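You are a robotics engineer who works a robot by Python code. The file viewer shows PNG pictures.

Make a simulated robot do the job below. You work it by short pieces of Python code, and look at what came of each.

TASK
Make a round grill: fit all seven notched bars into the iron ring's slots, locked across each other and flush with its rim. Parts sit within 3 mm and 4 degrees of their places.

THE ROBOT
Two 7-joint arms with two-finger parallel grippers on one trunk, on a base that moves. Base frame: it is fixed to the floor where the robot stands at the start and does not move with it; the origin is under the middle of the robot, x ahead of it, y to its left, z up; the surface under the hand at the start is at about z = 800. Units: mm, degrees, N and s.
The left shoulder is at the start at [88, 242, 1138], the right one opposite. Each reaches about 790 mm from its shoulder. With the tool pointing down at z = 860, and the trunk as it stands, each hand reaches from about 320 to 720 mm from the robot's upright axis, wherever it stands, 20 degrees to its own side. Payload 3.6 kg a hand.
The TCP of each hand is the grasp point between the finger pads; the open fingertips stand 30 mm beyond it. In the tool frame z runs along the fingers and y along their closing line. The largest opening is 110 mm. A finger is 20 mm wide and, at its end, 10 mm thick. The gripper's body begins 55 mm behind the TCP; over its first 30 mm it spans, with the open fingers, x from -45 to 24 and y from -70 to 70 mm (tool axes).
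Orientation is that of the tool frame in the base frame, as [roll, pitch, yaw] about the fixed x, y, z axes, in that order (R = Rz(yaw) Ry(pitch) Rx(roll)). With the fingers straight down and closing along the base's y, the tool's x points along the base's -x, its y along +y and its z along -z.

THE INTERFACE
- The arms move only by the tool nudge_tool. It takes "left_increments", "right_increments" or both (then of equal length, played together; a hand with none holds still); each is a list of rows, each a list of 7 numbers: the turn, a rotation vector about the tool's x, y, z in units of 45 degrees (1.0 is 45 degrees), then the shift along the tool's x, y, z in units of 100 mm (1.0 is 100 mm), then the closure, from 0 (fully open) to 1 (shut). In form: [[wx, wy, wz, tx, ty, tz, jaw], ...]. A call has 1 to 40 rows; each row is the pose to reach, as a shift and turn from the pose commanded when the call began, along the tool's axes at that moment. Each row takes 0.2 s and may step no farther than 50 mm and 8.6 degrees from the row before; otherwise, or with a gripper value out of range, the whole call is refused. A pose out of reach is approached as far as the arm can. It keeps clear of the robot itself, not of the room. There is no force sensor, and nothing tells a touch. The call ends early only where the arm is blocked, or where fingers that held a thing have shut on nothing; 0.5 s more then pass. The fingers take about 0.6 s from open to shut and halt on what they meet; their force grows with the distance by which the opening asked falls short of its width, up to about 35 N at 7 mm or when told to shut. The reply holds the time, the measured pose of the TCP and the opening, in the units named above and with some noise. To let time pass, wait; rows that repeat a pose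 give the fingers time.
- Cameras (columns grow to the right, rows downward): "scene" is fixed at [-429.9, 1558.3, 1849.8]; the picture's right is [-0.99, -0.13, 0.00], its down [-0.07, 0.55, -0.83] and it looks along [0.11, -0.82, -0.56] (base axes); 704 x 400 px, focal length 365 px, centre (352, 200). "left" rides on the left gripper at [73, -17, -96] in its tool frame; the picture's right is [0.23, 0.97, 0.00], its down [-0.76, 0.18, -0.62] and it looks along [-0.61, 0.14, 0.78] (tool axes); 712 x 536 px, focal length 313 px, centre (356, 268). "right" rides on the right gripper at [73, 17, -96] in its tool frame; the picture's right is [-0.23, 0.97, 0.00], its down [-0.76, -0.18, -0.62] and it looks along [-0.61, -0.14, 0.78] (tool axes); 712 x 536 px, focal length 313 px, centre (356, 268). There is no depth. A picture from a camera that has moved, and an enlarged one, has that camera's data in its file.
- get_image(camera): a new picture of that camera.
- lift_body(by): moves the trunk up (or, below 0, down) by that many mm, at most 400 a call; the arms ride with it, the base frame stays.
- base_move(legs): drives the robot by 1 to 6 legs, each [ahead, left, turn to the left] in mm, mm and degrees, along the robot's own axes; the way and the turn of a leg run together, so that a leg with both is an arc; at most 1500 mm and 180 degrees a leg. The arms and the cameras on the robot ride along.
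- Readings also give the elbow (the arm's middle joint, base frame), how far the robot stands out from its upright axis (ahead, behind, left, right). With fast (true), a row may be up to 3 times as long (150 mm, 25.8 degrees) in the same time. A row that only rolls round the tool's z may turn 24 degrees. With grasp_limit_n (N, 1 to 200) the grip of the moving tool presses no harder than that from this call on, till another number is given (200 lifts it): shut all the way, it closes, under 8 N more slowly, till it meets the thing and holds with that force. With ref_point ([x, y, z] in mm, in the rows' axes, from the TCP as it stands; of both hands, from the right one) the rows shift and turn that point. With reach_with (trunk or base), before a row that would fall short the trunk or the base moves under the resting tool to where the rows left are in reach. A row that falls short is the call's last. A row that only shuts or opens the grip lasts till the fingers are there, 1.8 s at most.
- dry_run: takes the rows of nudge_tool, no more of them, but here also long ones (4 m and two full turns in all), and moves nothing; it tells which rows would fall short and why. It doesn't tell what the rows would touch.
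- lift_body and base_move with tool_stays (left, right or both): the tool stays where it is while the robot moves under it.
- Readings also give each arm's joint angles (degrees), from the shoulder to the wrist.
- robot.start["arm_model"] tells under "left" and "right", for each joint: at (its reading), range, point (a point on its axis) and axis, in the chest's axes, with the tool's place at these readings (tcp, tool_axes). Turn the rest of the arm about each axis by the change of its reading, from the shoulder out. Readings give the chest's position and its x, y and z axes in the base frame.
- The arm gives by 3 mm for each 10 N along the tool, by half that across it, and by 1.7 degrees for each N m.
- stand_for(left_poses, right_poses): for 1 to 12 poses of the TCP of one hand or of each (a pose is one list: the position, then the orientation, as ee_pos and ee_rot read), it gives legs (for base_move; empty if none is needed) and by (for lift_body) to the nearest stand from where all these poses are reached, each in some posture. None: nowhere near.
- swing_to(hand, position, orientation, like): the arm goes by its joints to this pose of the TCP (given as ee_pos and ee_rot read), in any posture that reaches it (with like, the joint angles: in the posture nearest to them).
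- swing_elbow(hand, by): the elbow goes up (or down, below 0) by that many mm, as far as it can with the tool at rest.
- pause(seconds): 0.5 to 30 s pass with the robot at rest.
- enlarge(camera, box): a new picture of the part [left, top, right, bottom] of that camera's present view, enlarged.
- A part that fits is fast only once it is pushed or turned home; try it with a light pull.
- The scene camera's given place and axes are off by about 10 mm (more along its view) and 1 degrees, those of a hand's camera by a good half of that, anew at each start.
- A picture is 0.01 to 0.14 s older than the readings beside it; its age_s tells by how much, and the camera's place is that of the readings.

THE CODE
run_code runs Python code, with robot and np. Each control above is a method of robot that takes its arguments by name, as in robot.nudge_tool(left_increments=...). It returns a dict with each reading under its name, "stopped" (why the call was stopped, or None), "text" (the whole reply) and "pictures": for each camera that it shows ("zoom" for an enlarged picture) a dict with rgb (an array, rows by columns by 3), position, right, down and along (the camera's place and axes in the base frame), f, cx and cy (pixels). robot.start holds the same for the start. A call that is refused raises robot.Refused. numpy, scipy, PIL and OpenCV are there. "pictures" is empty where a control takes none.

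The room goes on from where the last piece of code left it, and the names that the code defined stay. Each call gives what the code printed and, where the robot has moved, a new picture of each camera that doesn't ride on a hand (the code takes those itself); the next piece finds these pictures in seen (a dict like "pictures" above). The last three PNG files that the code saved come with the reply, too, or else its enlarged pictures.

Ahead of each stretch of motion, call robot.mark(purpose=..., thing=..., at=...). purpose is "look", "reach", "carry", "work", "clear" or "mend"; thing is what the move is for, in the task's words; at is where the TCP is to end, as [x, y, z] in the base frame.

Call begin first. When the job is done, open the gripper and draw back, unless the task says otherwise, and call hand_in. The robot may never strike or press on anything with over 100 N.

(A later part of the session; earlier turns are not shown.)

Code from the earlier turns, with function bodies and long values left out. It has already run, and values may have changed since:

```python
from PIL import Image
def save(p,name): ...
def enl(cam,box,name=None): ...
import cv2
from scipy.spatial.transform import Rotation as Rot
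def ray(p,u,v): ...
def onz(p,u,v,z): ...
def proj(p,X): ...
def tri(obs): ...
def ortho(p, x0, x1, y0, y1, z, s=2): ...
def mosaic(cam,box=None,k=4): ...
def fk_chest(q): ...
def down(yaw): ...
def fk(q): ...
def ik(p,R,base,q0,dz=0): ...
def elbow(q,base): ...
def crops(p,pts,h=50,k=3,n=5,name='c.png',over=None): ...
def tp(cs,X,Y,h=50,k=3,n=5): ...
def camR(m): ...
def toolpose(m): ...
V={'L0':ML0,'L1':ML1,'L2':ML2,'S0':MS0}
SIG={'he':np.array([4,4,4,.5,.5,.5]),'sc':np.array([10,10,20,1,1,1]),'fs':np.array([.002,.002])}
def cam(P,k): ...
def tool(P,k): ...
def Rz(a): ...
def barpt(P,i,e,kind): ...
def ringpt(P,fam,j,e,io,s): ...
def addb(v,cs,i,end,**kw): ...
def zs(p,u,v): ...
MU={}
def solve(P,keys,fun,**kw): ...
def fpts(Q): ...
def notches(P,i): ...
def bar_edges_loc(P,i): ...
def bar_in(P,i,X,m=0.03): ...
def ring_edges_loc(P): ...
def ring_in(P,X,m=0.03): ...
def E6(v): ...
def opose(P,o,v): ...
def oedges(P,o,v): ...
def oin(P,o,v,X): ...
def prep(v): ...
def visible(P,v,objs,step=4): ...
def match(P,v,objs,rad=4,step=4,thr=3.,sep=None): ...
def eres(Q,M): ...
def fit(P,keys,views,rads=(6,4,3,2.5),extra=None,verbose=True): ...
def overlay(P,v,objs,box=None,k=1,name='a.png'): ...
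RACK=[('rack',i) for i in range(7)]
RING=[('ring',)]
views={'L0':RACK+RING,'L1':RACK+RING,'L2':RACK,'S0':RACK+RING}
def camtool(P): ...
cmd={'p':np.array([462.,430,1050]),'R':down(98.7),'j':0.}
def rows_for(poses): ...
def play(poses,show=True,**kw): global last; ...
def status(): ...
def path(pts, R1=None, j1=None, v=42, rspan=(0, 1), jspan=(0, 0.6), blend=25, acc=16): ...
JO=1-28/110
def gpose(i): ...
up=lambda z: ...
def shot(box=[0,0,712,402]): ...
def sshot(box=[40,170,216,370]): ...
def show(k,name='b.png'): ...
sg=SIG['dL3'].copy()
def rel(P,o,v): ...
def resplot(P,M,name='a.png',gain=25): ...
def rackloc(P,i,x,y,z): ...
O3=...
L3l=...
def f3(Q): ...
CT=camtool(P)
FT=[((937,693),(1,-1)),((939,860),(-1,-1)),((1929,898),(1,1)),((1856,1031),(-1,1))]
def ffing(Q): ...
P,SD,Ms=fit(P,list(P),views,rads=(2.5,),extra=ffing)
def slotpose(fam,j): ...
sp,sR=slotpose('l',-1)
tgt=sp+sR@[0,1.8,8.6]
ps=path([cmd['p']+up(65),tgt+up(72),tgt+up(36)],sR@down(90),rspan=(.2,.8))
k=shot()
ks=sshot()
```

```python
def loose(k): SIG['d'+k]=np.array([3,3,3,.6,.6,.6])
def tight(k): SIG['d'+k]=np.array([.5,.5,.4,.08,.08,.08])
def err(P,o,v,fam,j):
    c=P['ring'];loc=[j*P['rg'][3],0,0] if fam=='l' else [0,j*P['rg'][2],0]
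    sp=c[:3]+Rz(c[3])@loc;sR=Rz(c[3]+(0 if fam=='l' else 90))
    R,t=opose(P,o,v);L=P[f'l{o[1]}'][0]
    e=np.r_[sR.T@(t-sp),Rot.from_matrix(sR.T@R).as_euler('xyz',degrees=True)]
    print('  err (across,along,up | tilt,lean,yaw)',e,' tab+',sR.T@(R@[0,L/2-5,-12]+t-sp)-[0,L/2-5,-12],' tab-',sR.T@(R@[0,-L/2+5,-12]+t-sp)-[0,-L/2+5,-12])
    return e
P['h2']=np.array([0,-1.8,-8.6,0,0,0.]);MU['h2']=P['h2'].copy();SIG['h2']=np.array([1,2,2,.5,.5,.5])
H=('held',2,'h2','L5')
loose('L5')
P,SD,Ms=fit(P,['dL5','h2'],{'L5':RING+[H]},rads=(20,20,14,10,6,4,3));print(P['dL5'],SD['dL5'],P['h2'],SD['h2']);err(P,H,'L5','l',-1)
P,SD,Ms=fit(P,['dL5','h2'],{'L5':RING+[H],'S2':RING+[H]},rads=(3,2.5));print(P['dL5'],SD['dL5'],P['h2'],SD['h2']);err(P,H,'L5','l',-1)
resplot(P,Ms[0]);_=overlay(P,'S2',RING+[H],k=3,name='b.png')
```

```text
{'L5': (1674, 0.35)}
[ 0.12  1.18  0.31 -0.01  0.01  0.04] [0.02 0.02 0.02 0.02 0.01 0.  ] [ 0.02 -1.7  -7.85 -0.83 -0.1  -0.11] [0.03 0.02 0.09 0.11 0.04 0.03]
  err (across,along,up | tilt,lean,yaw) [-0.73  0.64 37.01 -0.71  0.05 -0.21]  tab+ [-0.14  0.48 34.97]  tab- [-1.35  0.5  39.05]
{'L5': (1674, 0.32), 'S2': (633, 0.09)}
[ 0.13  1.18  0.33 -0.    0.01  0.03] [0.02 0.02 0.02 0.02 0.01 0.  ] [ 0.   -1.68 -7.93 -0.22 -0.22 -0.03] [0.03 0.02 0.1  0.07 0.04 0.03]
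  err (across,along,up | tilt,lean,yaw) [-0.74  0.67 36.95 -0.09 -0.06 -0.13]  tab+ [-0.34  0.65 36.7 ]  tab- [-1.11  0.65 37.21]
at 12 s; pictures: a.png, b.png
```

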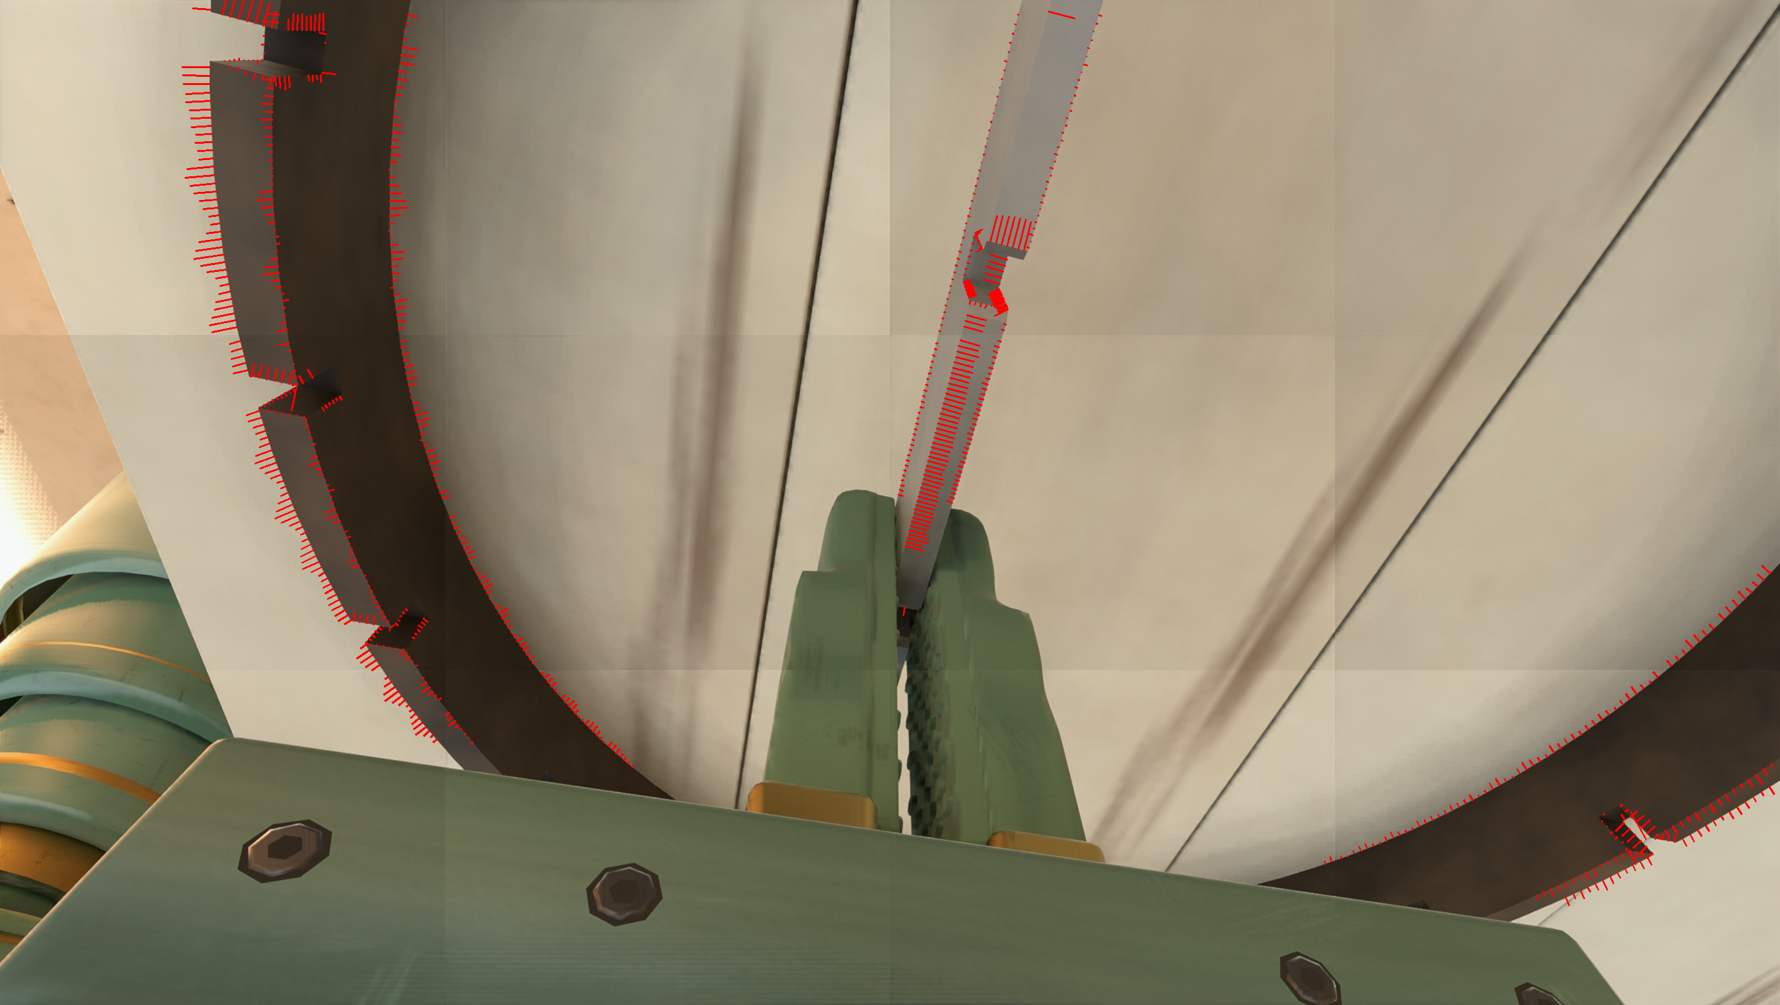

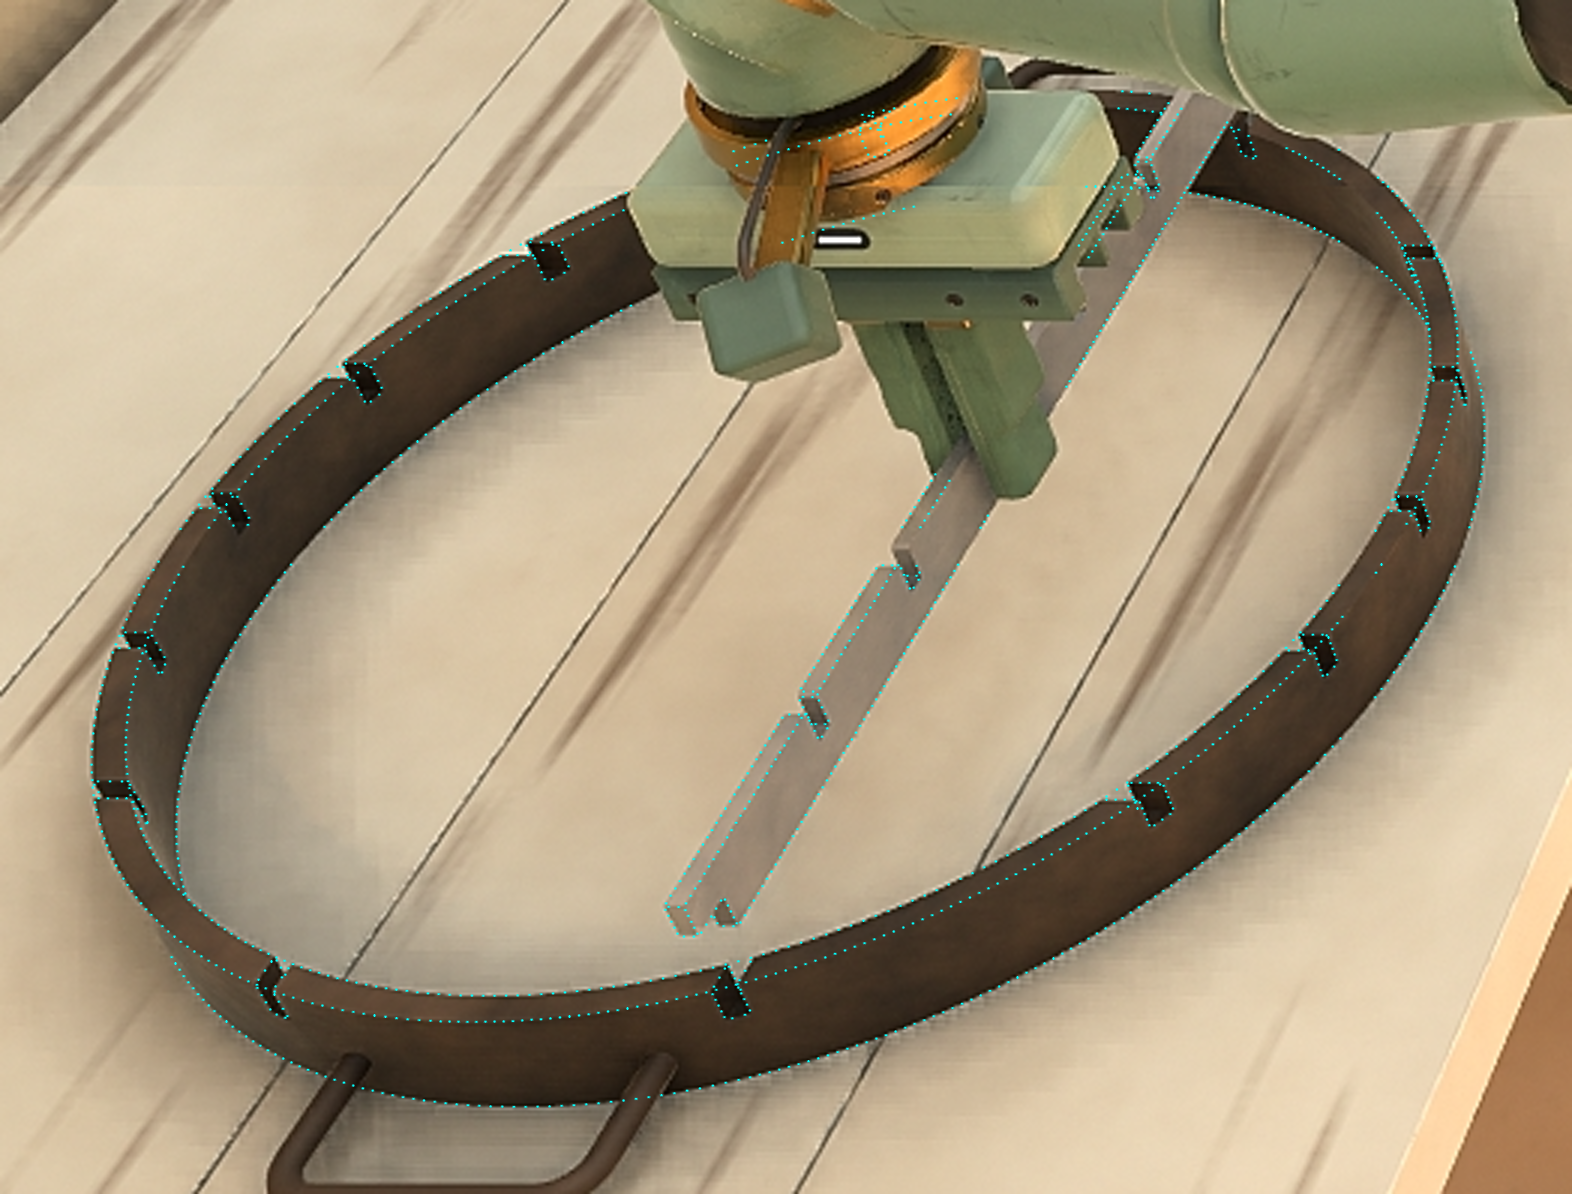

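```python
def corrected(P,o,v,fam,j,upz,gain=1.):
    # commanded pose that puts the held bar on its slot line, upz above its seat
    sp,sR=slotpose(fam,j);R,t=opose(P,o,v);tt,Rt=tool(P,v);c=V[v]['cmd']
    dR=sR@R.T;want=sp+up(upz)+dR@(tt-t)
    return c['p']+(want-tt),dR@c['R']
def measure(i,fam,j,fixed,scene=True,rads=(20,14,10,6,4,3)):
    global P,Ms
    k=shot();loose(k);hk=f'h{i}';H=('held',i,hk,k)
    P,SD,Ms=fit(P,['d'+k],{k:fixed+[H]},rads=rads[:3],verbose=False)
    P,SD,Ms=fit(P,['d'+k,hk],{k:fixed+[H]},rads=rads[2:],verbose=not scene)
    ks=None
    if scene:
        ks=sshot();P,SD,Ms=fit(P,['d'+k,hk],{k:fixed+[H],ks:fixed+[H]},rads=(3,2.5))
    tt,Rt=tool(P,k)
    print(' ',k,ks,'d',P['d'+k],'held',P[hk],'\n  true-cmd',tt-cmd['p'],Rot.from_matrix(Rt@cmd['R'].T).as_rotvec(degrees=True))
    return k,ks,H,err(P,H,k,fam,j)
SIG['h2']=np.array([.3,1,1,.15,.15,.1]);MU['h2']=P['h2'].copy()
p,R=corrected(P,H,'L5','l',-1,26)
r=play(path([p],R,acc=10))
k,ks,H,e=measure(2,'l',-1,RING)
```

```text
t 13.4 cmd [394.98 773.68 887.89] | cam-cmd [ 0.3  -0.39  0.4 ] [-0.01 -0.02 -0.32] | read-cmd [ 0.72 -0.78  0.51] [-179.8, 0.0, 98.1] open 4.9 q [ 103.  104. -102.  108.  115.  -96.  -42.]
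{'L6': (1557, 0.35), 'S3': (611, 0.09)}
  L6 S3 d [ 0.13  1.32 -0.37  0.02  0.1   0.09] held [ 0.16 -1.84 -8.78 -0.08 -0.02 -0.04] 
  true-cmd [0.43 0.94 0.03] [ 0.01  0.08 -0.23]
  err (across,along,up | tilt,lean,yaw) [ 1.43  0.16 24.9   0.03  0.12 -0.14]  tab+ [ 1.8   0.17 24.98]  tab- [ 1.01  0.17 24.81]
at 13 s; pictures: scene, 127_zoom.png, 128_zoom.png, 129_zoom.png
```

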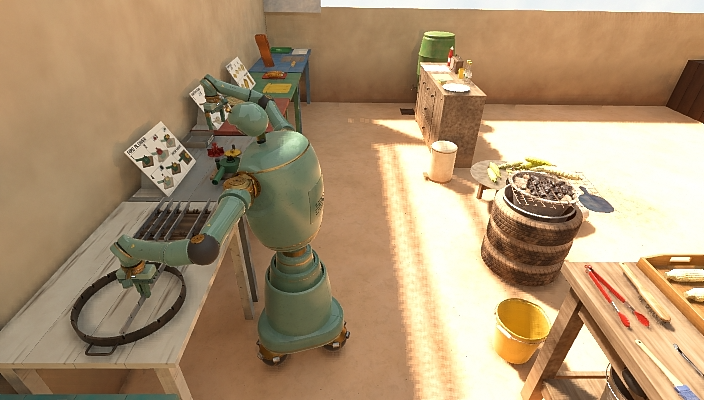

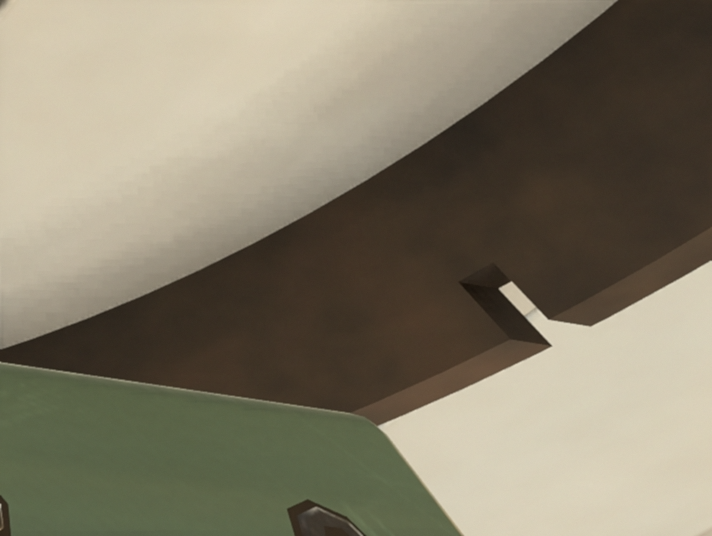

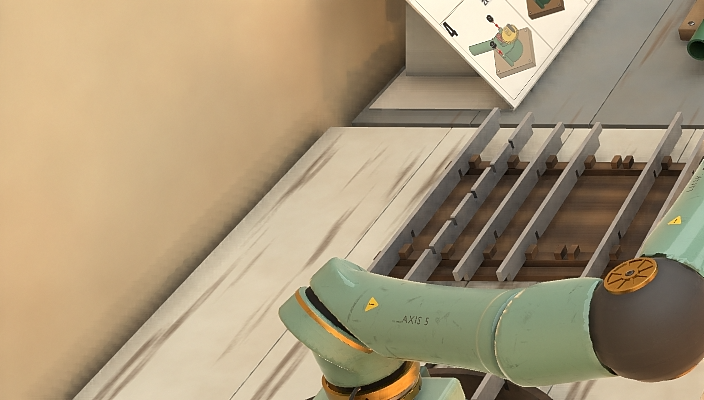

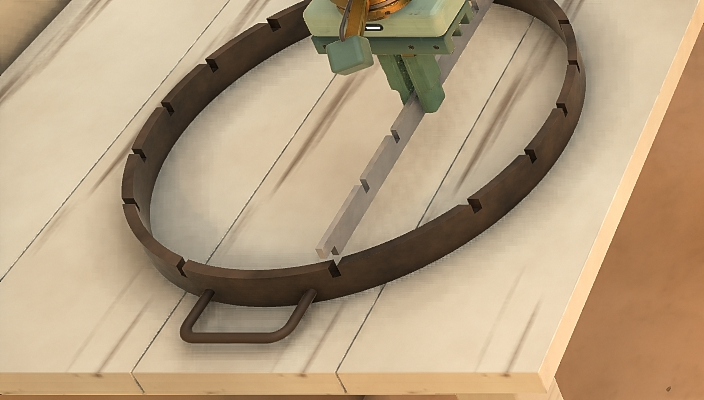

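```python
def ease(p,R,n=4,j=None,lead=1.):
    p0,R0=cmd['p'],cmd['R'];rv=Rot.from_matrix(R@R0.T).as_rotvec();out=[]
    for s in np.arange(1,n+1)/n:
        s=.5-.5*np.cos(np.pi*s);s2=min(1,s*lead)
        out.append((p0+(p-p0)*[s2,s2,s],Rot.from_rotvec(rv*s2).as_matrix()@R0,cmd['j'] if j is None else j))
    return out
def view(k,ks):
    a=cv2.resize(V[k]['rgb'][:1500],(949,500),interpolation=cv2.INTER_AREA);b=V[ks]['rgb'][980:1480,200:864]
    Image.fromarray(np.hstack([a,b])).save('a.png')
p,R=corrected(P,H,k,'l',-1,14.5);p=p+Rz(8.2)@[.3,0,0]
r=play(ease(p,R,4,lead=2))
k,ks,H,e=measure(2,'l',-1,RING);view(k,ks)
```

```text
t 14.5 cmd [393.86 773.36 877.49] | cam-cmd [ 0.2   1.23 -0.99] [-0.09  0.29 -0.36] | read-cmd [ 0.24  1.14 -1.69] [-179.7, -0.1, 98.1] open 4.9 q [ 102.  104. -104.  108.  114.  -93.  -43.]
{'L7': (1455, 0.37), 'S4': (596, 0.08)}
  L7 S4 d [ 0.85  0.34  0.29  0.13 -0.05 -0.04] held [ 0.17 -1.83 -8.78 -0.01 -0.03 -0.02] 
  true-cmd [ 1.05  1.57 -0.69] [ 0.04  0.25 -0.4 ]
  err (across,along,up | tilt,lean,yaw) [ 0.99  0.55 13.78  0.13  0.15 -0.15]  tab+ [ 1.4   0.58 14.14]  tab- [ 0.51  0.58 13.42]
at 14 s; pictures: scene, a.png
```

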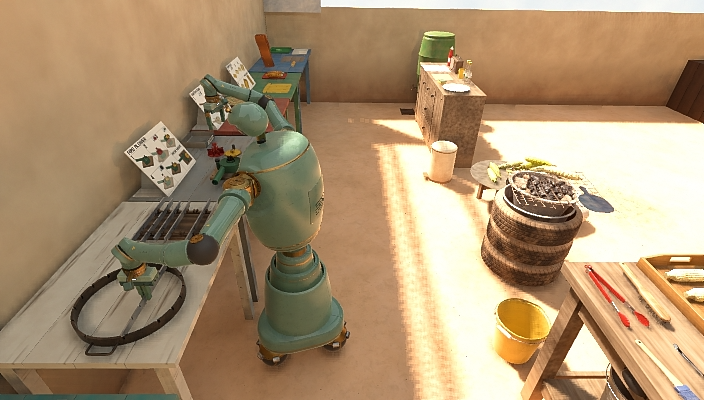

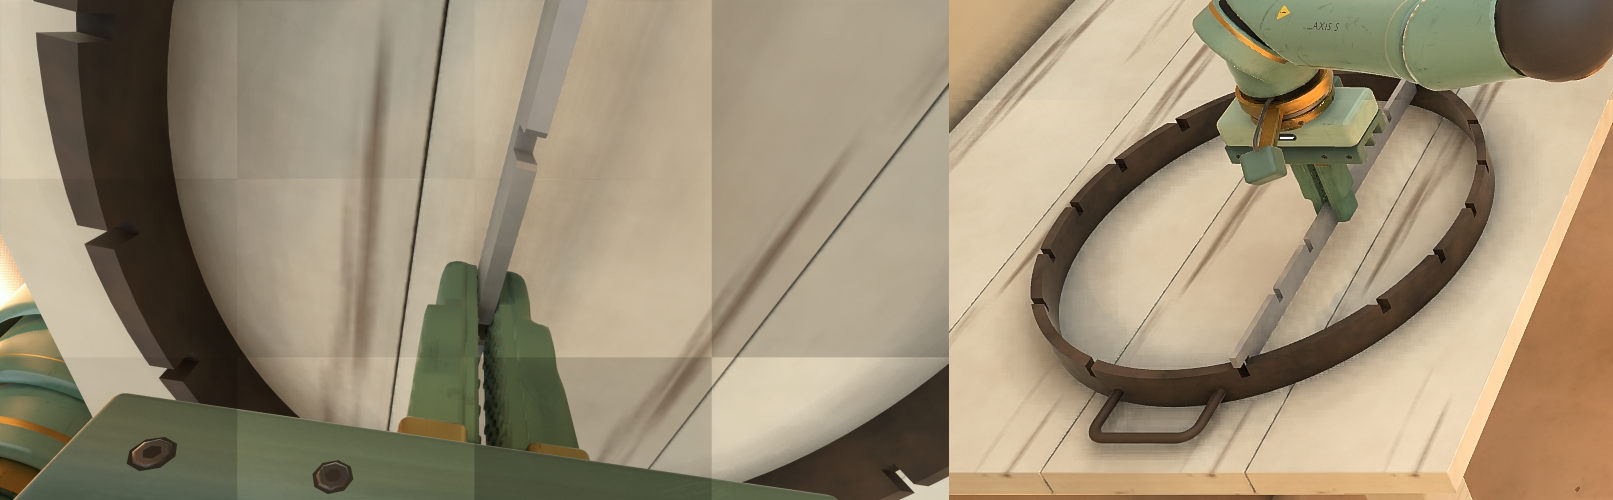

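```python
p,R=corrected(P,H,k,'l',-1,13)
r=play(ease(p,R,2,lead=2))
k,ks,H,e=measure(2,'l',-1,RING);view(k,ks)
```

```text
t 14.9 cmd [392.93 772.69 876.71] | cam-cmd [ 0.87  0.49 -1.36] [ 0.21 -0.11  0.04] | read-cmd [1.07 0.01 0.09] [179.7, -0.1, 98.5] open 4.9 q [ 102.  104. -104.  109.  113.  -93.  -43.]
{'L8': (1465, 0.37), 'S5': (594, 0.08)}
  L8 S5 d [ 0.5   0.82  0.77 -0.03  0.03 -0.01] held [ 0.16 -1.83 -8.75 -0.04 -0.03 -0.04] 
  true-cmd [ 1.37  1.3  -0.58] [ 0.17 -0.08  0.03]
  err (across,along,up | tilt,lean,yaw) [ 0.34 -0.29 13.14  0.06 -0.35  0.42]  tab+ [-0.8  -0.28 13.29]  tab- [ 1.62 -0.27 12.98]
at 15 s; pictures: scene, a.png
```

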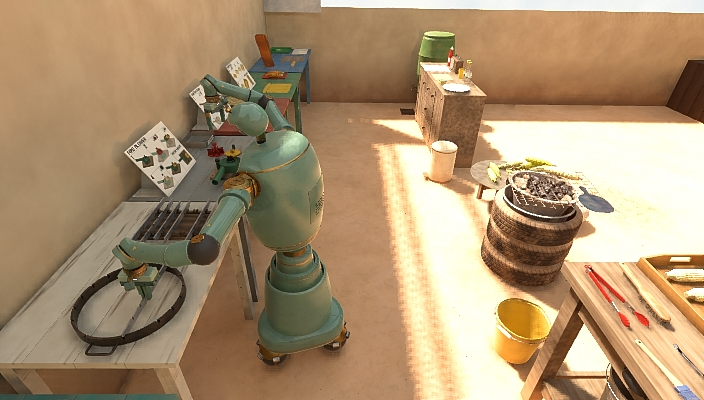

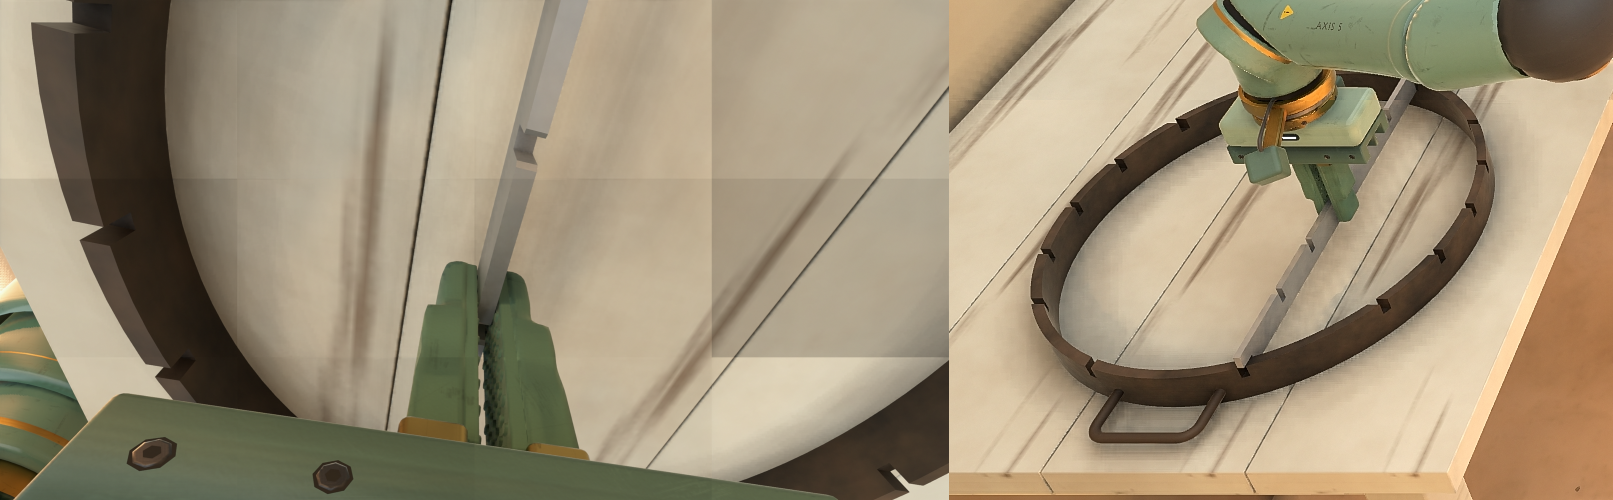

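```python
sp,sR=slotpose('l',-1);Rn=sR@down(90)
print(Rot.from_matrix(cmd['R']@Rn.T).as_rotvec(degrees=True))
p0=cmd['p']+sR@[-.3,.2,0]+up(-13.1)
ps=[(p0+up(u),Rz(y)@Rn,1.) for u,y in[(11.8,.15),(10.6,-.1),(9.8,-.3),(9,0.05)]]
r=play(ps)
k,ks,H,e=measure(2,'l',-1,RING);view(k,ks)
```

```text
[-0.04 -0.22  0.43]
t 16.0 cmd [392.6  772.84 872.61] | cam-cmd [ 0.74 -0.37  0.72] [-0.38  0.07  0.01] | read-cmd [1.4  0.16 0.69] [-179.8, 0.2, 98.2] open 4.9 q [ 102.  104. -104.  108.  113.  -92.  -44.]
{'L9': (1427, 0.38), 'S6': (590, 0.08)}
  L9 S6 d [ 0.87  1.01 -0.18  0.1   0.08 -0.06] held [ 0.16 -1.84 -8.76 -0.07 -0.02 -0.05] 
  true-cmd [1.61 0.63 0.53] [-0.28  0.15 -0.05]
  err (across,along,up | tilt,lean,yaw) [ 0.09 -0.85 10.15 -0.33  0.17 -0.04]  tab+ [ 0.17 -0.92  9.21]  tab- [-0.07 -0.91 11.09]
at 16 s; pictures: scene, a.png
```

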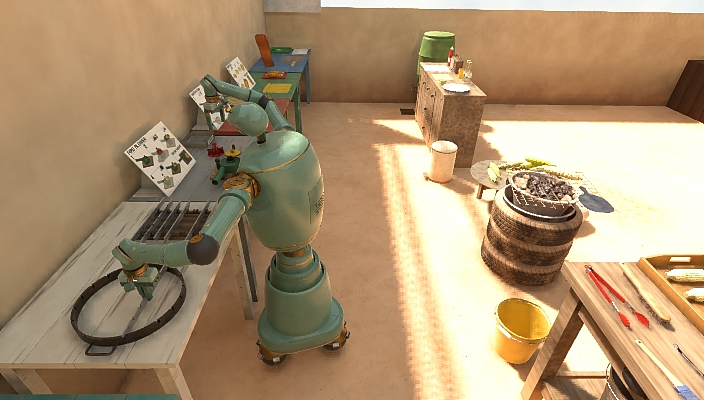

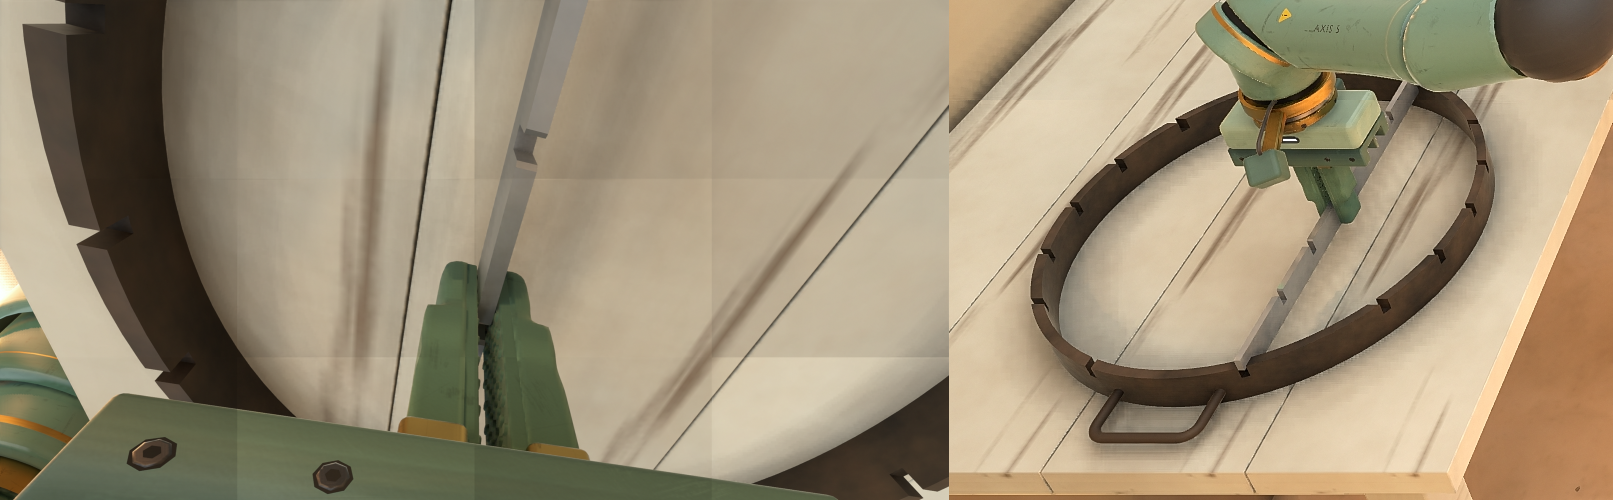

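```python
p=cmd['p']+sR@[0,.6,0]+up(-12.5)
robot.mark(purpose='work',thing='first notched bar (notches up)',at=p.tolist())
r=play(ease(p,cmd['R'],4,lead=2))
k,ks,H,e=measure(2,'l',-1,RING);view(k,ks)
```

```text
t 17.1 cmd [392.52 773.44 860.11] | cam-cmd [1.22 0.99 4.53] [0.13 0.21 0.03] | read-cmd [-0.12 -0.84  1.79] [-179.8, -0.1, 98.2] open 4.9 q [ 101.  103. -106.  107.  112.  -90.  -44.]
{'L10': (1188, 0.44), 'S7': (580, 0.09)}
  L10 S7 d [-0.07 -0.18 -1.75 -0.09 -0.09 -0.1 ] held [ 0.19 -1.83 -8.87 -0.13 -0.   -0.02] 
  true-cmd [1.15 0.81 2.78] [ 0.05  0.12 -0.07]
  err (across,along,up | tilt,lean,yaw) [-0.3   0.04 -0.22 -0.07  0.11 -0.04]  tab+ [-0.21  0.03 -0.42]  tab- [-0.44  0.03 -0.03]
at 17 s; pictures: scene, a.png
```

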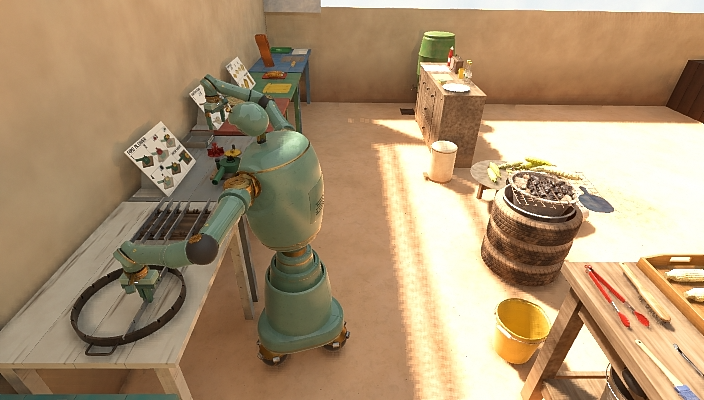

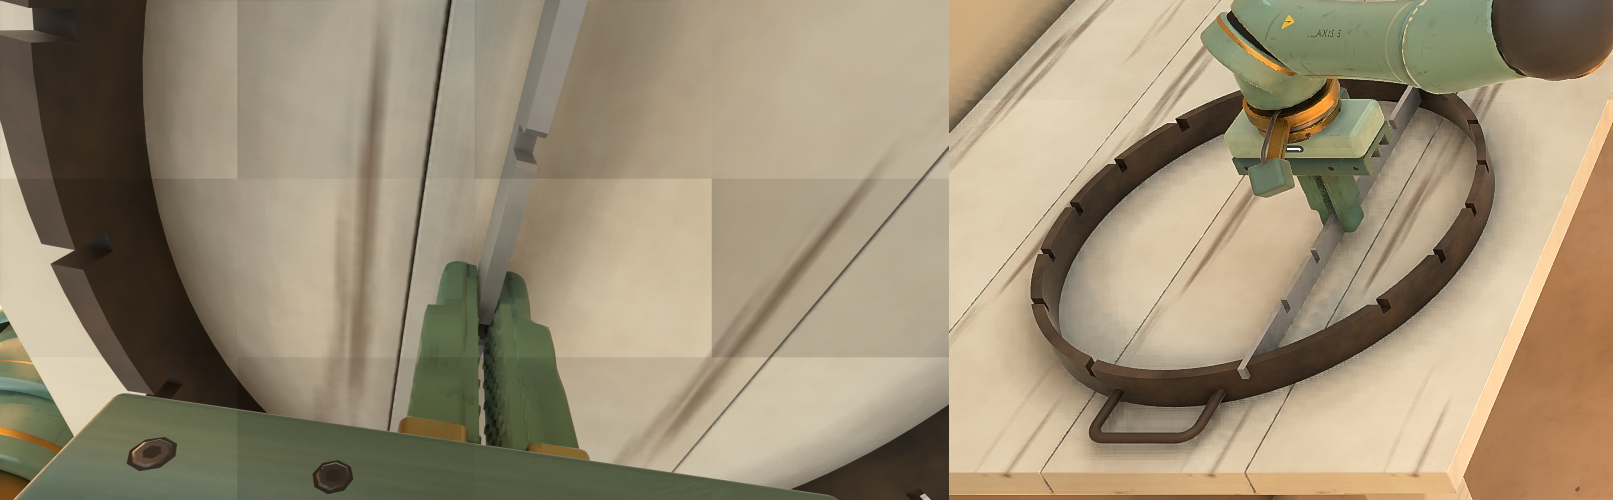

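```python
seat=cmd['p']+up(2.8)
r=play([(seat+up(u),cmd['R'],1.) for u in(-5.5,-7.5,-7.5,-3,1,3)])
k,ks,H,e=measure(2,'l',-1,RING);view(k,ks)
```

```text
t 19.0 cmd [392.52 773.44 865.91] | cam-cmd [0.94 0.03 0.85] [-0.04 -0.03 -0.11] | read-cmd [-1.12  2.26  1.09] [180.0, 0.0, 98.2] open 4.9 q [ 104.  104. -108.  108.  112.  -91.  -44.]
{'L11': (1054, 0.45), 'S8': (528, 0.09)}
  L11 S8 d [-1.95  0.7  -1.96 -0.15 -0.58  0.43] held [ 0.16 -1.79 -8.38 -0.61 -0.03 -0.09] 
  true-cmd [-1.01  0.73 -1.1 ] [-0.19 -0.61  0.32]
  err (across,along,up | tilt,lean,yaw) [-2.37  0.27  2.19 -0.89 -0.61  0.28]  tab+ [-3.03  0.06 -0.35]  tab- [-1.45  0.1   4.74]
at 19 s; pictures: scene, a.png
```

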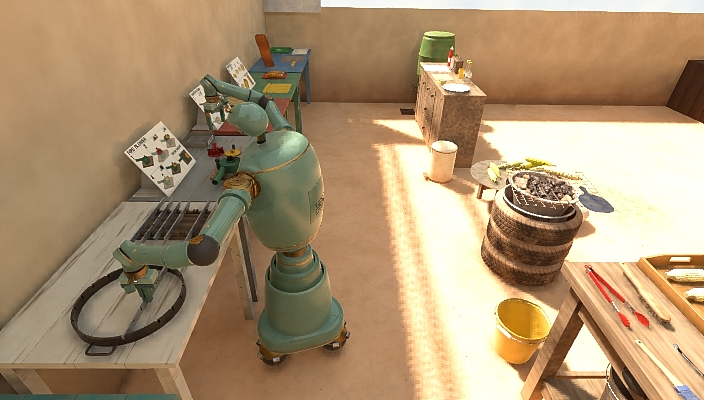

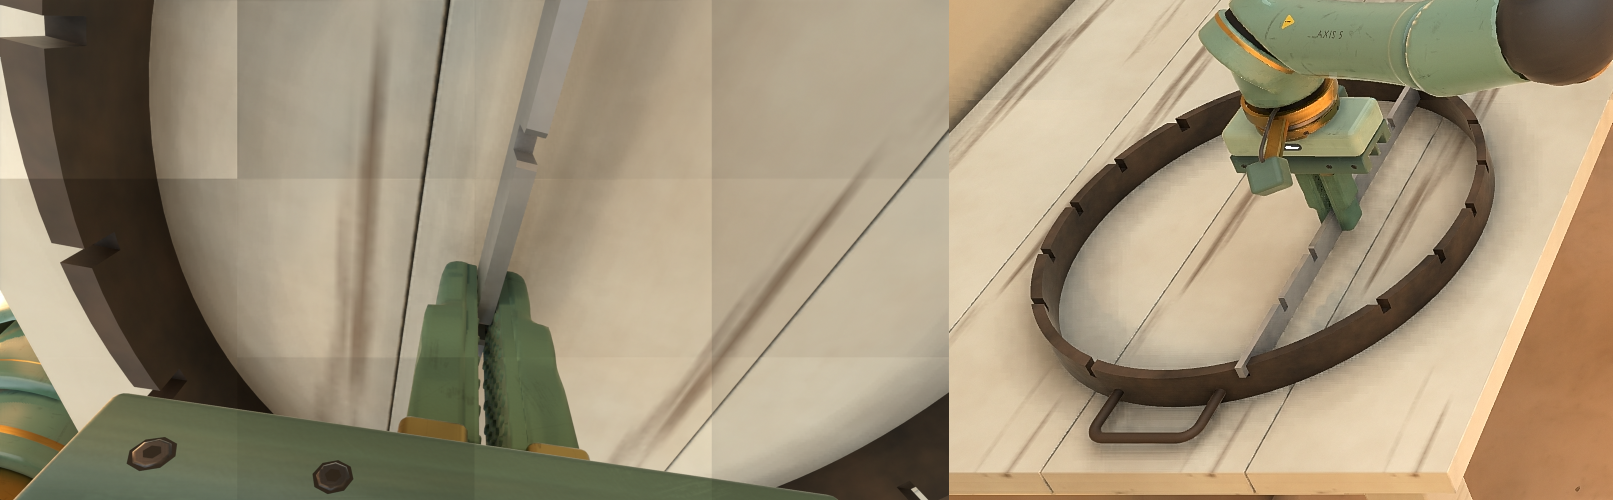

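```python
C=cam(P,'L5');zt=P['ring'][2]-P['rh'][0]
for u,v in[(684,2),(592,640),(1420,8),(935,693)]: print(Rz(P['ring'][3]).T@(onz(C,2*u,2*v,zt)-P['ring'][:3]))
P['h2']=np.array([0.17,-1.83,-8.8,-.07,-.02,-.04]);MU['h2']=P['h2'].copy();SIG['h2']=np.array([.1,.5,.5,.15,.1,.05])
def score(P,k,objs):
    M=match(P,k,objs,2.5);return int((abs(eres(P,M))<1).sum())
def locate(k,objs,starts,rads=(16,12,8,5,3)):
    global P
    best=None
    for s in starts:
        Q=dict(P);Q['d'+k]=np.array(s,float);MU['d'+k]=Q['d'+k].copy();SIG['d'+k]=np.array([1,1,1,.002,.002,.002])
        Q,_,_=fit(Q,['d'+k],{k:objs},rads=rads[:2],verbose=False)
        SIG['d'+k]=np.array([2,2,2,.2,.2,.2])
        Q,_,_=fit(Q,['d'+k],{k:objs},rads=rads[2:],verbose=False);sc=score(Q,k,objs)
        print('   start',np.round(s,1),'->',Q['d'+k],sc)
        if best is None or sc>best[0]: best=(sc,Q)
    P=best[1];MU['d'+k]=np.zeros(6)
locate('L11',RING+[H],[[.4,.7,0,0,0,0],[.4,.7,-1.5,0,0,0],[.4,.7,-3,0,0,0]])
P,SD,Ms=fit(P,['dL11','h2'],{k:RING+[H],ks:RING+[H]},rads=(3,2.5));print(P['h2']);_=err(P,H,k,'l',-1)
```

```text
[-85.11  75.9  -35.78]
[ -84.16 -129.09  -35.78]
[ 68.78 109.07 -35.78]
[  68.97 -130.69  -35.78]
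   start [0.4 0.7 0.  0.  0.  0. ] -> [-0.53  1.41 -1.04 -0.08 -0.23  0.14] 1161
   start [ 0.4  0.7 -1.5  0.   0.   0. ] -> [-0.31  0.69 -1.35  0.31  0.03 -0.22] 1046
   start [ 0.4  0.7 -3.   0.   0.   0. ] -> [-1.16  1.1  -1.41 -0.13 -0.42  0.27] 1072
{'L11': (1293, 0.43), 'S8': (577, 0.09)}
[ 0.22 -1.85 -8.97 -0.04  0.02 -0.03]
  err (across,along,up | tilt,lean,yaw) [-0.11  0.99  3.06 -0.01 -0.07 -0.11]  tab+ [0.21 0.99 3.03]  tab- [-0.4   0.99  3.09]
at 19 s; pictures: none, as the robot has not moved
```

```python
seat=seat+sR@[0,-.4,0]
robot.mark(purpose='work',thing='first notched bar (notches up)',at=seat.tolist())
r=play([(seat+up(u),cmd['R'],1.) for u in(7,9.5,6,1,-4,-9,-12,-12)])
def measure(i,fam,j,fixed,guess=None):
    # guess: expected height of the bar over its seat, when it is in its slots
    global P,Ms
    k=shot();ks=sshot();hk=f'h{i}';H=('held',i,hk,k);objs=fixed+[H];tt,Rt=tool(P,k)
    starts=[np.r_[DOFF,0,0,0],np.r_[cmd['p']-tt+DOFF,0,0,0]]
    if guess is not None:
        sp,sR=slotpose(fam,j);R,t=opose(P,H,k);starts=[starts[0]]+[np.r_[sp+up(g)-t,0,0,0] for g in np.atleast_1d(guess)]
    best=None
    for s in starts:
        Q=dict(P);Q['d'+k]=np.array(s,float);MU['d'+k]=Q['d'+k].copy();SIG['d'+k]=np.array([1,1,1,.002,.002,.002])
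        Q,_,_=fit(Q,['d'+k],{k:objs},rads=(18,12),verbose=False)
        SIG['d'+k]=np.array([2,2,2,.03,.03,.03])
        Q,_,_=fit(Q,['d'+k,hk],{k:objs},rads=(12,8,5),verbose=False)
        SIG['d'+k]=np.array([2,2,2,.15,.15,.15])
        Q,_,M=fit(Q,['d'+k,hk],{k:objs,ks:objs},rads=(4,3,2.5),verbose=False)
        sc=[int((abs(eres(Q,m))<1).sum()) for m in M];print('   ',Q['d'+k],sc,[round(float(np.median(abs(eres(Q,m)))),2) for m in M])
        if best is None or sum(sc)>best[0]: best=(sum(sc),Q,M)
    P,Ms=best[1:];MU['d'+k]=np.zeros(6);tt,Rt=tool(P,k)
    print(' ',k,ks,'held',P[hk],'true-cmd',tt-cmd['p'],Rot.from_matrix(Rt@cmd['R'].T).as_rotvec(degrees=True));view(k,ks)
    return k,ks,H,err(P,H,k,fam,j)
DOFF=np.array([.4,.75,0])
k,ks,H,e=measure(2,'l',-1,RING,0)
```

```text
t 20.6 cmd [392.58 773.04 850.91] | cam-cmd [ 0.03 -0.4  10.57] [ 0.15 -0.34 -0.01] | read-cmd [ 0.62 -0.04 11.69] [179.6, -0.1, 98.3] open 4.9 q [ 103.  103. -108.  107.  111.  -89.  -45.]
    [-0.98  0.36 -1.06 -0.16  0.08  0.18] [746, 478] [0.3, 0.08]
    [ 0.88  1.89  1.38 -0.07  0.01 -0.02] [1039, 558] [0.44, 0.09]
  L12 S9 held [ 0.23 -1.85 -8.96 -0.06  0.09 -0.06] true-cmd [ 0.91  1.49 11.96] [ 0.08 -0.33 -0.02]
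  err (across,along,up | tilt,lean,yaw) [-0.33  0.32 -0.33 -0.02 -0.25 -0.03]  tab+ [-0.2   0.32 -0.39]  tab- [-0.36  0.32 -0.28]
at 21 s; pictures: scene, a.png
```

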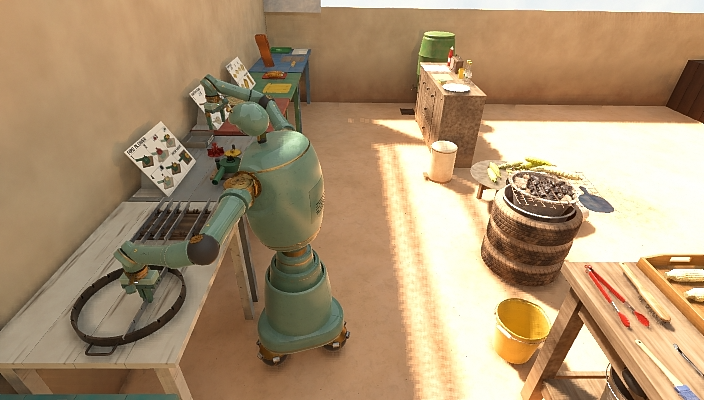

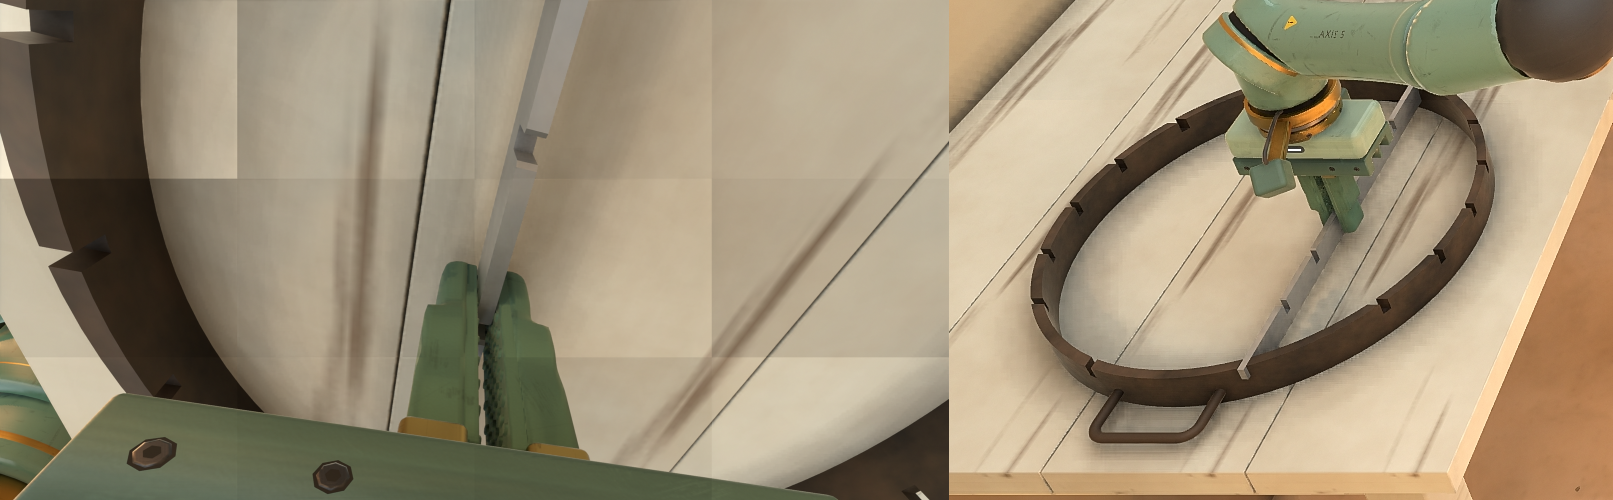

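```python
r=play([(seat+up(u),cmd['R'],1.) for u in(-6,0,2.5)])
k,ks,H,e=measure(2,'l',-1,RING,[0,2.5])
```

```text
t 21.8 cmd [392.58 773.04 865.41] | cam-cmd [ 0.62 -0.67  0.14] [ 0.18  0.05 -0.06] | read-cmd [1.32 0.96 1.39] [-179.9, -0.1, 98.2] open 4.9 q [ 103.  104. -106.  108.  112.  -91.  -44.]
    [ 0.48  1.47  0.4  -0.08 -0.04  0.01] [1140, 565] [0.41, 0.09]
    [ 0.49  1.33 -2.64  0.27  0.02  0.  ] [513, 455] [0.42, 0.1]
    [ 0.48  1.47  0.4  -0.08 -0.04  0.01] [1140, 565] [0.41, 0.09]
  L13 S10 held [ 0.24 -1.84 -9.   -0.12  0.04 -0.03] true-cmd [1.09 0.8  0.55] [ 0.11  0.01 -0.04]
  err (across,along,up | tilt,lean,yaw) [-0.29 -0.36  2.72 -0.02  0.03 -0.02]  tab+ [-0.24 -0.36  2.67]  tab- [-0.36 -0.36  2.76]
at 22 s; pictures: scene, a.png
```

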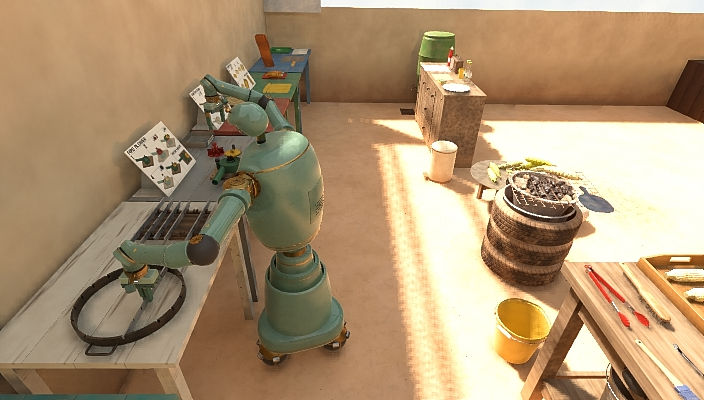

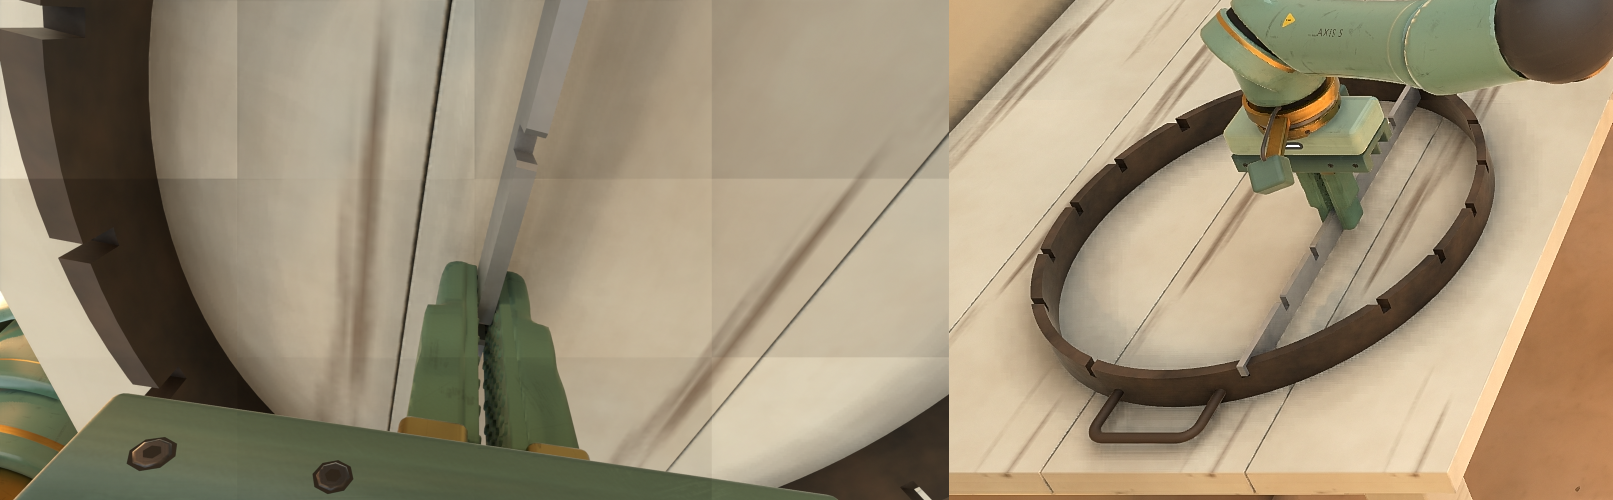

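```python
seat=seat+sR@[0,.15,0]
r=play([(seat+up(u),cmd['R'],1.) for u in(0,-3)])
k,ks,H,e=measure(2,'l',-1,RING,0)
```

```text
t 22.5 cmd [392.55 773.19 859.91] | cam-cmd [ 1.49 -0.51  2.85] [ 0.14 -0.07 -0.1 ] | read-cmd [ 1.55 -0.39  2.79] [180.0, -0.2, 98.2] open 4.9 q [ 103.  103. -107.  108.  111.  -90.  -44.]
    [-0.44  1.42  0.1   0.01  0.03  0.05] [1035, 562] [0.43, 0.09]
    [-0.44  1.42  0.1   0.01  0.03  0.05] [1035, 562] [0.43, 0.09]
  L14 S11 held [ 0.23 -1.83 -8.97 -0.12  0.04 -0.02] true-cmd [1.04 0.91 2.95] [ 0.15 -0.04 -0.05]
  err (across,along,up | tilt,lean,yaw) [-0.33 -0.07 -0.36  0.02 -0.03 -0.02]  tab+ [-0.26 -0.07 -0.3 ]  tab- [-0.39 -0.07 -0.42]
at 22 s; pictures: scene, a.png
```

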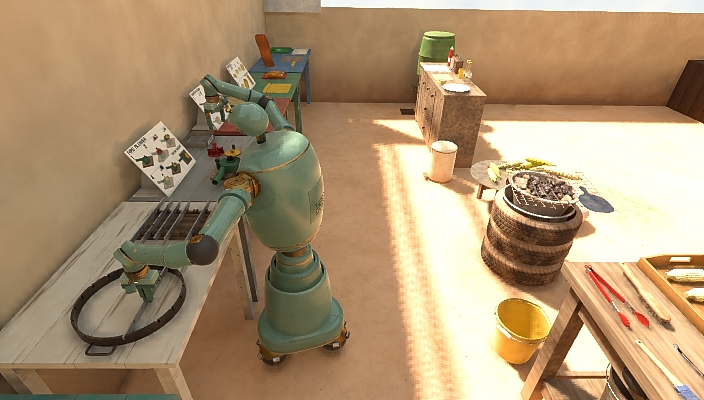

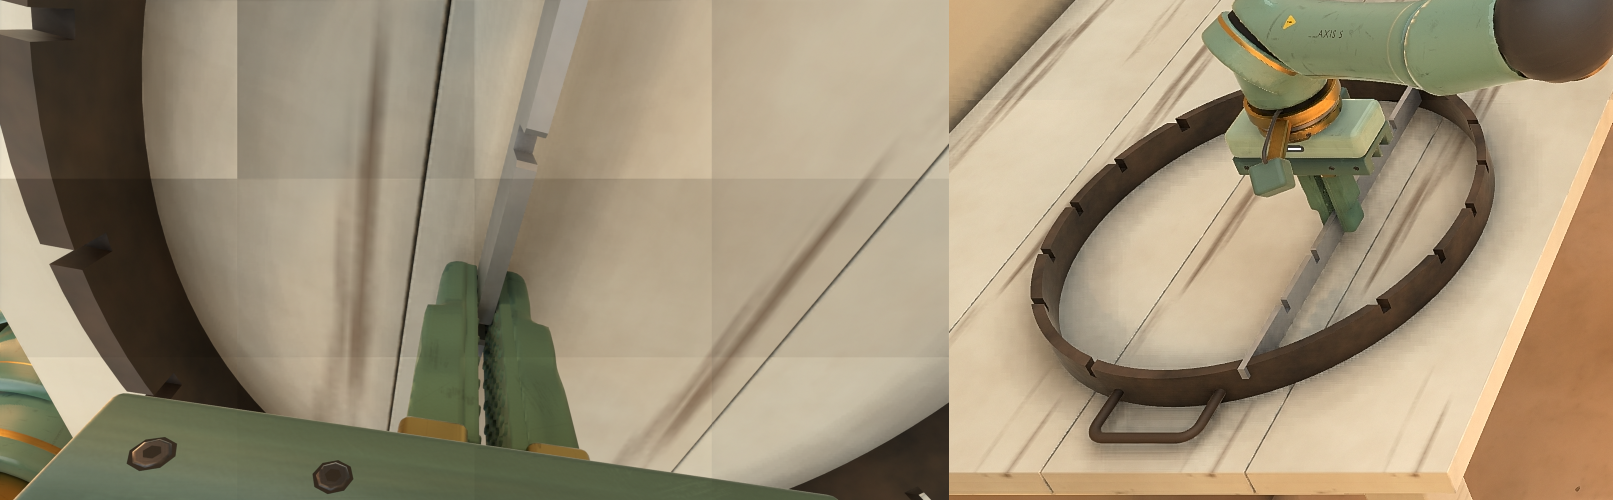

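```python
def release(i,thing,H,k,rise=40):
    R,t=opose(P,H,k);P[f'p{i}']=np.r_[t,Rot.from_matrix(R).as_euler('xyz',degrees=True)];MU[f'p{i}']=P[f'p{i}'].copy();SIG[f'p{i}']=np.array([.5,.5,.3,.1,.6,.1])
    p=cmd['p'];robot.mark(purpose='clear',thing=thing,at=(p+up(rise)).tolist())
    play([(p+up(u),cmd['R'],JO) for u in(1,3,12,rise-12,rise)],show=False)
def reach(i,thing,left,off=(0,0,0)):
    global P
    g,Rg=gpose(i);g=g+off
    robot.mark(purpose='reach',thing=thing,at=g.tolist())
    d=g-cmd['p'];d[2]=0
    ps=path([cmd['p']+d*.15+up(20),g+up(55),g],Rg,JO,rspan=(0.03,.8))
    t=robot.dry_run(left_increments=rows_for(ps))['text']
    assert t.startswith('every row'),t
    play(ps);k=shot();show(k)
    locate(k,[('rack',a) for a in left],[[0,0,0,0,0,0],[-.4,.6,.4,0,0,0]],rads=(24,16,12,8,5,3))
    h=rel(P,('rack',i),k);print(k,'bar in hand',h);return k,h
release(2,'first notched bar (notches up)',H,k)
k,h=reach(5,'second notched bar (notches up)',[0,1,3,4,5,6])
```

```text
t 27.4 cmd [620.79 335.21 869.3 ] | cam-cmd [ 1.31 -2.59 -0.41] [ 0.17  0.01 -0.06] | read-cmd [ 1.11 -0.91  0.4 ] [-179.9, -0.2, 98.2] open 27.7 q [ 96.  23. -97.  71. 118. -96.   2.]
   start [0 0 0 0 0 0] -> [-0.52  0.66 -0.08  0.01  0.07  0.08] 3090
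   start [-0.4  0.6  0.4  0.   0.   0. ] -> [-0.52  0.66 -0.08  0.01  0.07  0.08] 3090
L15 bar in hand [-0.5   2.   -6.52 -0.19 -0.05 -0.02]
at 27 s; pictures: scene, b.png
```

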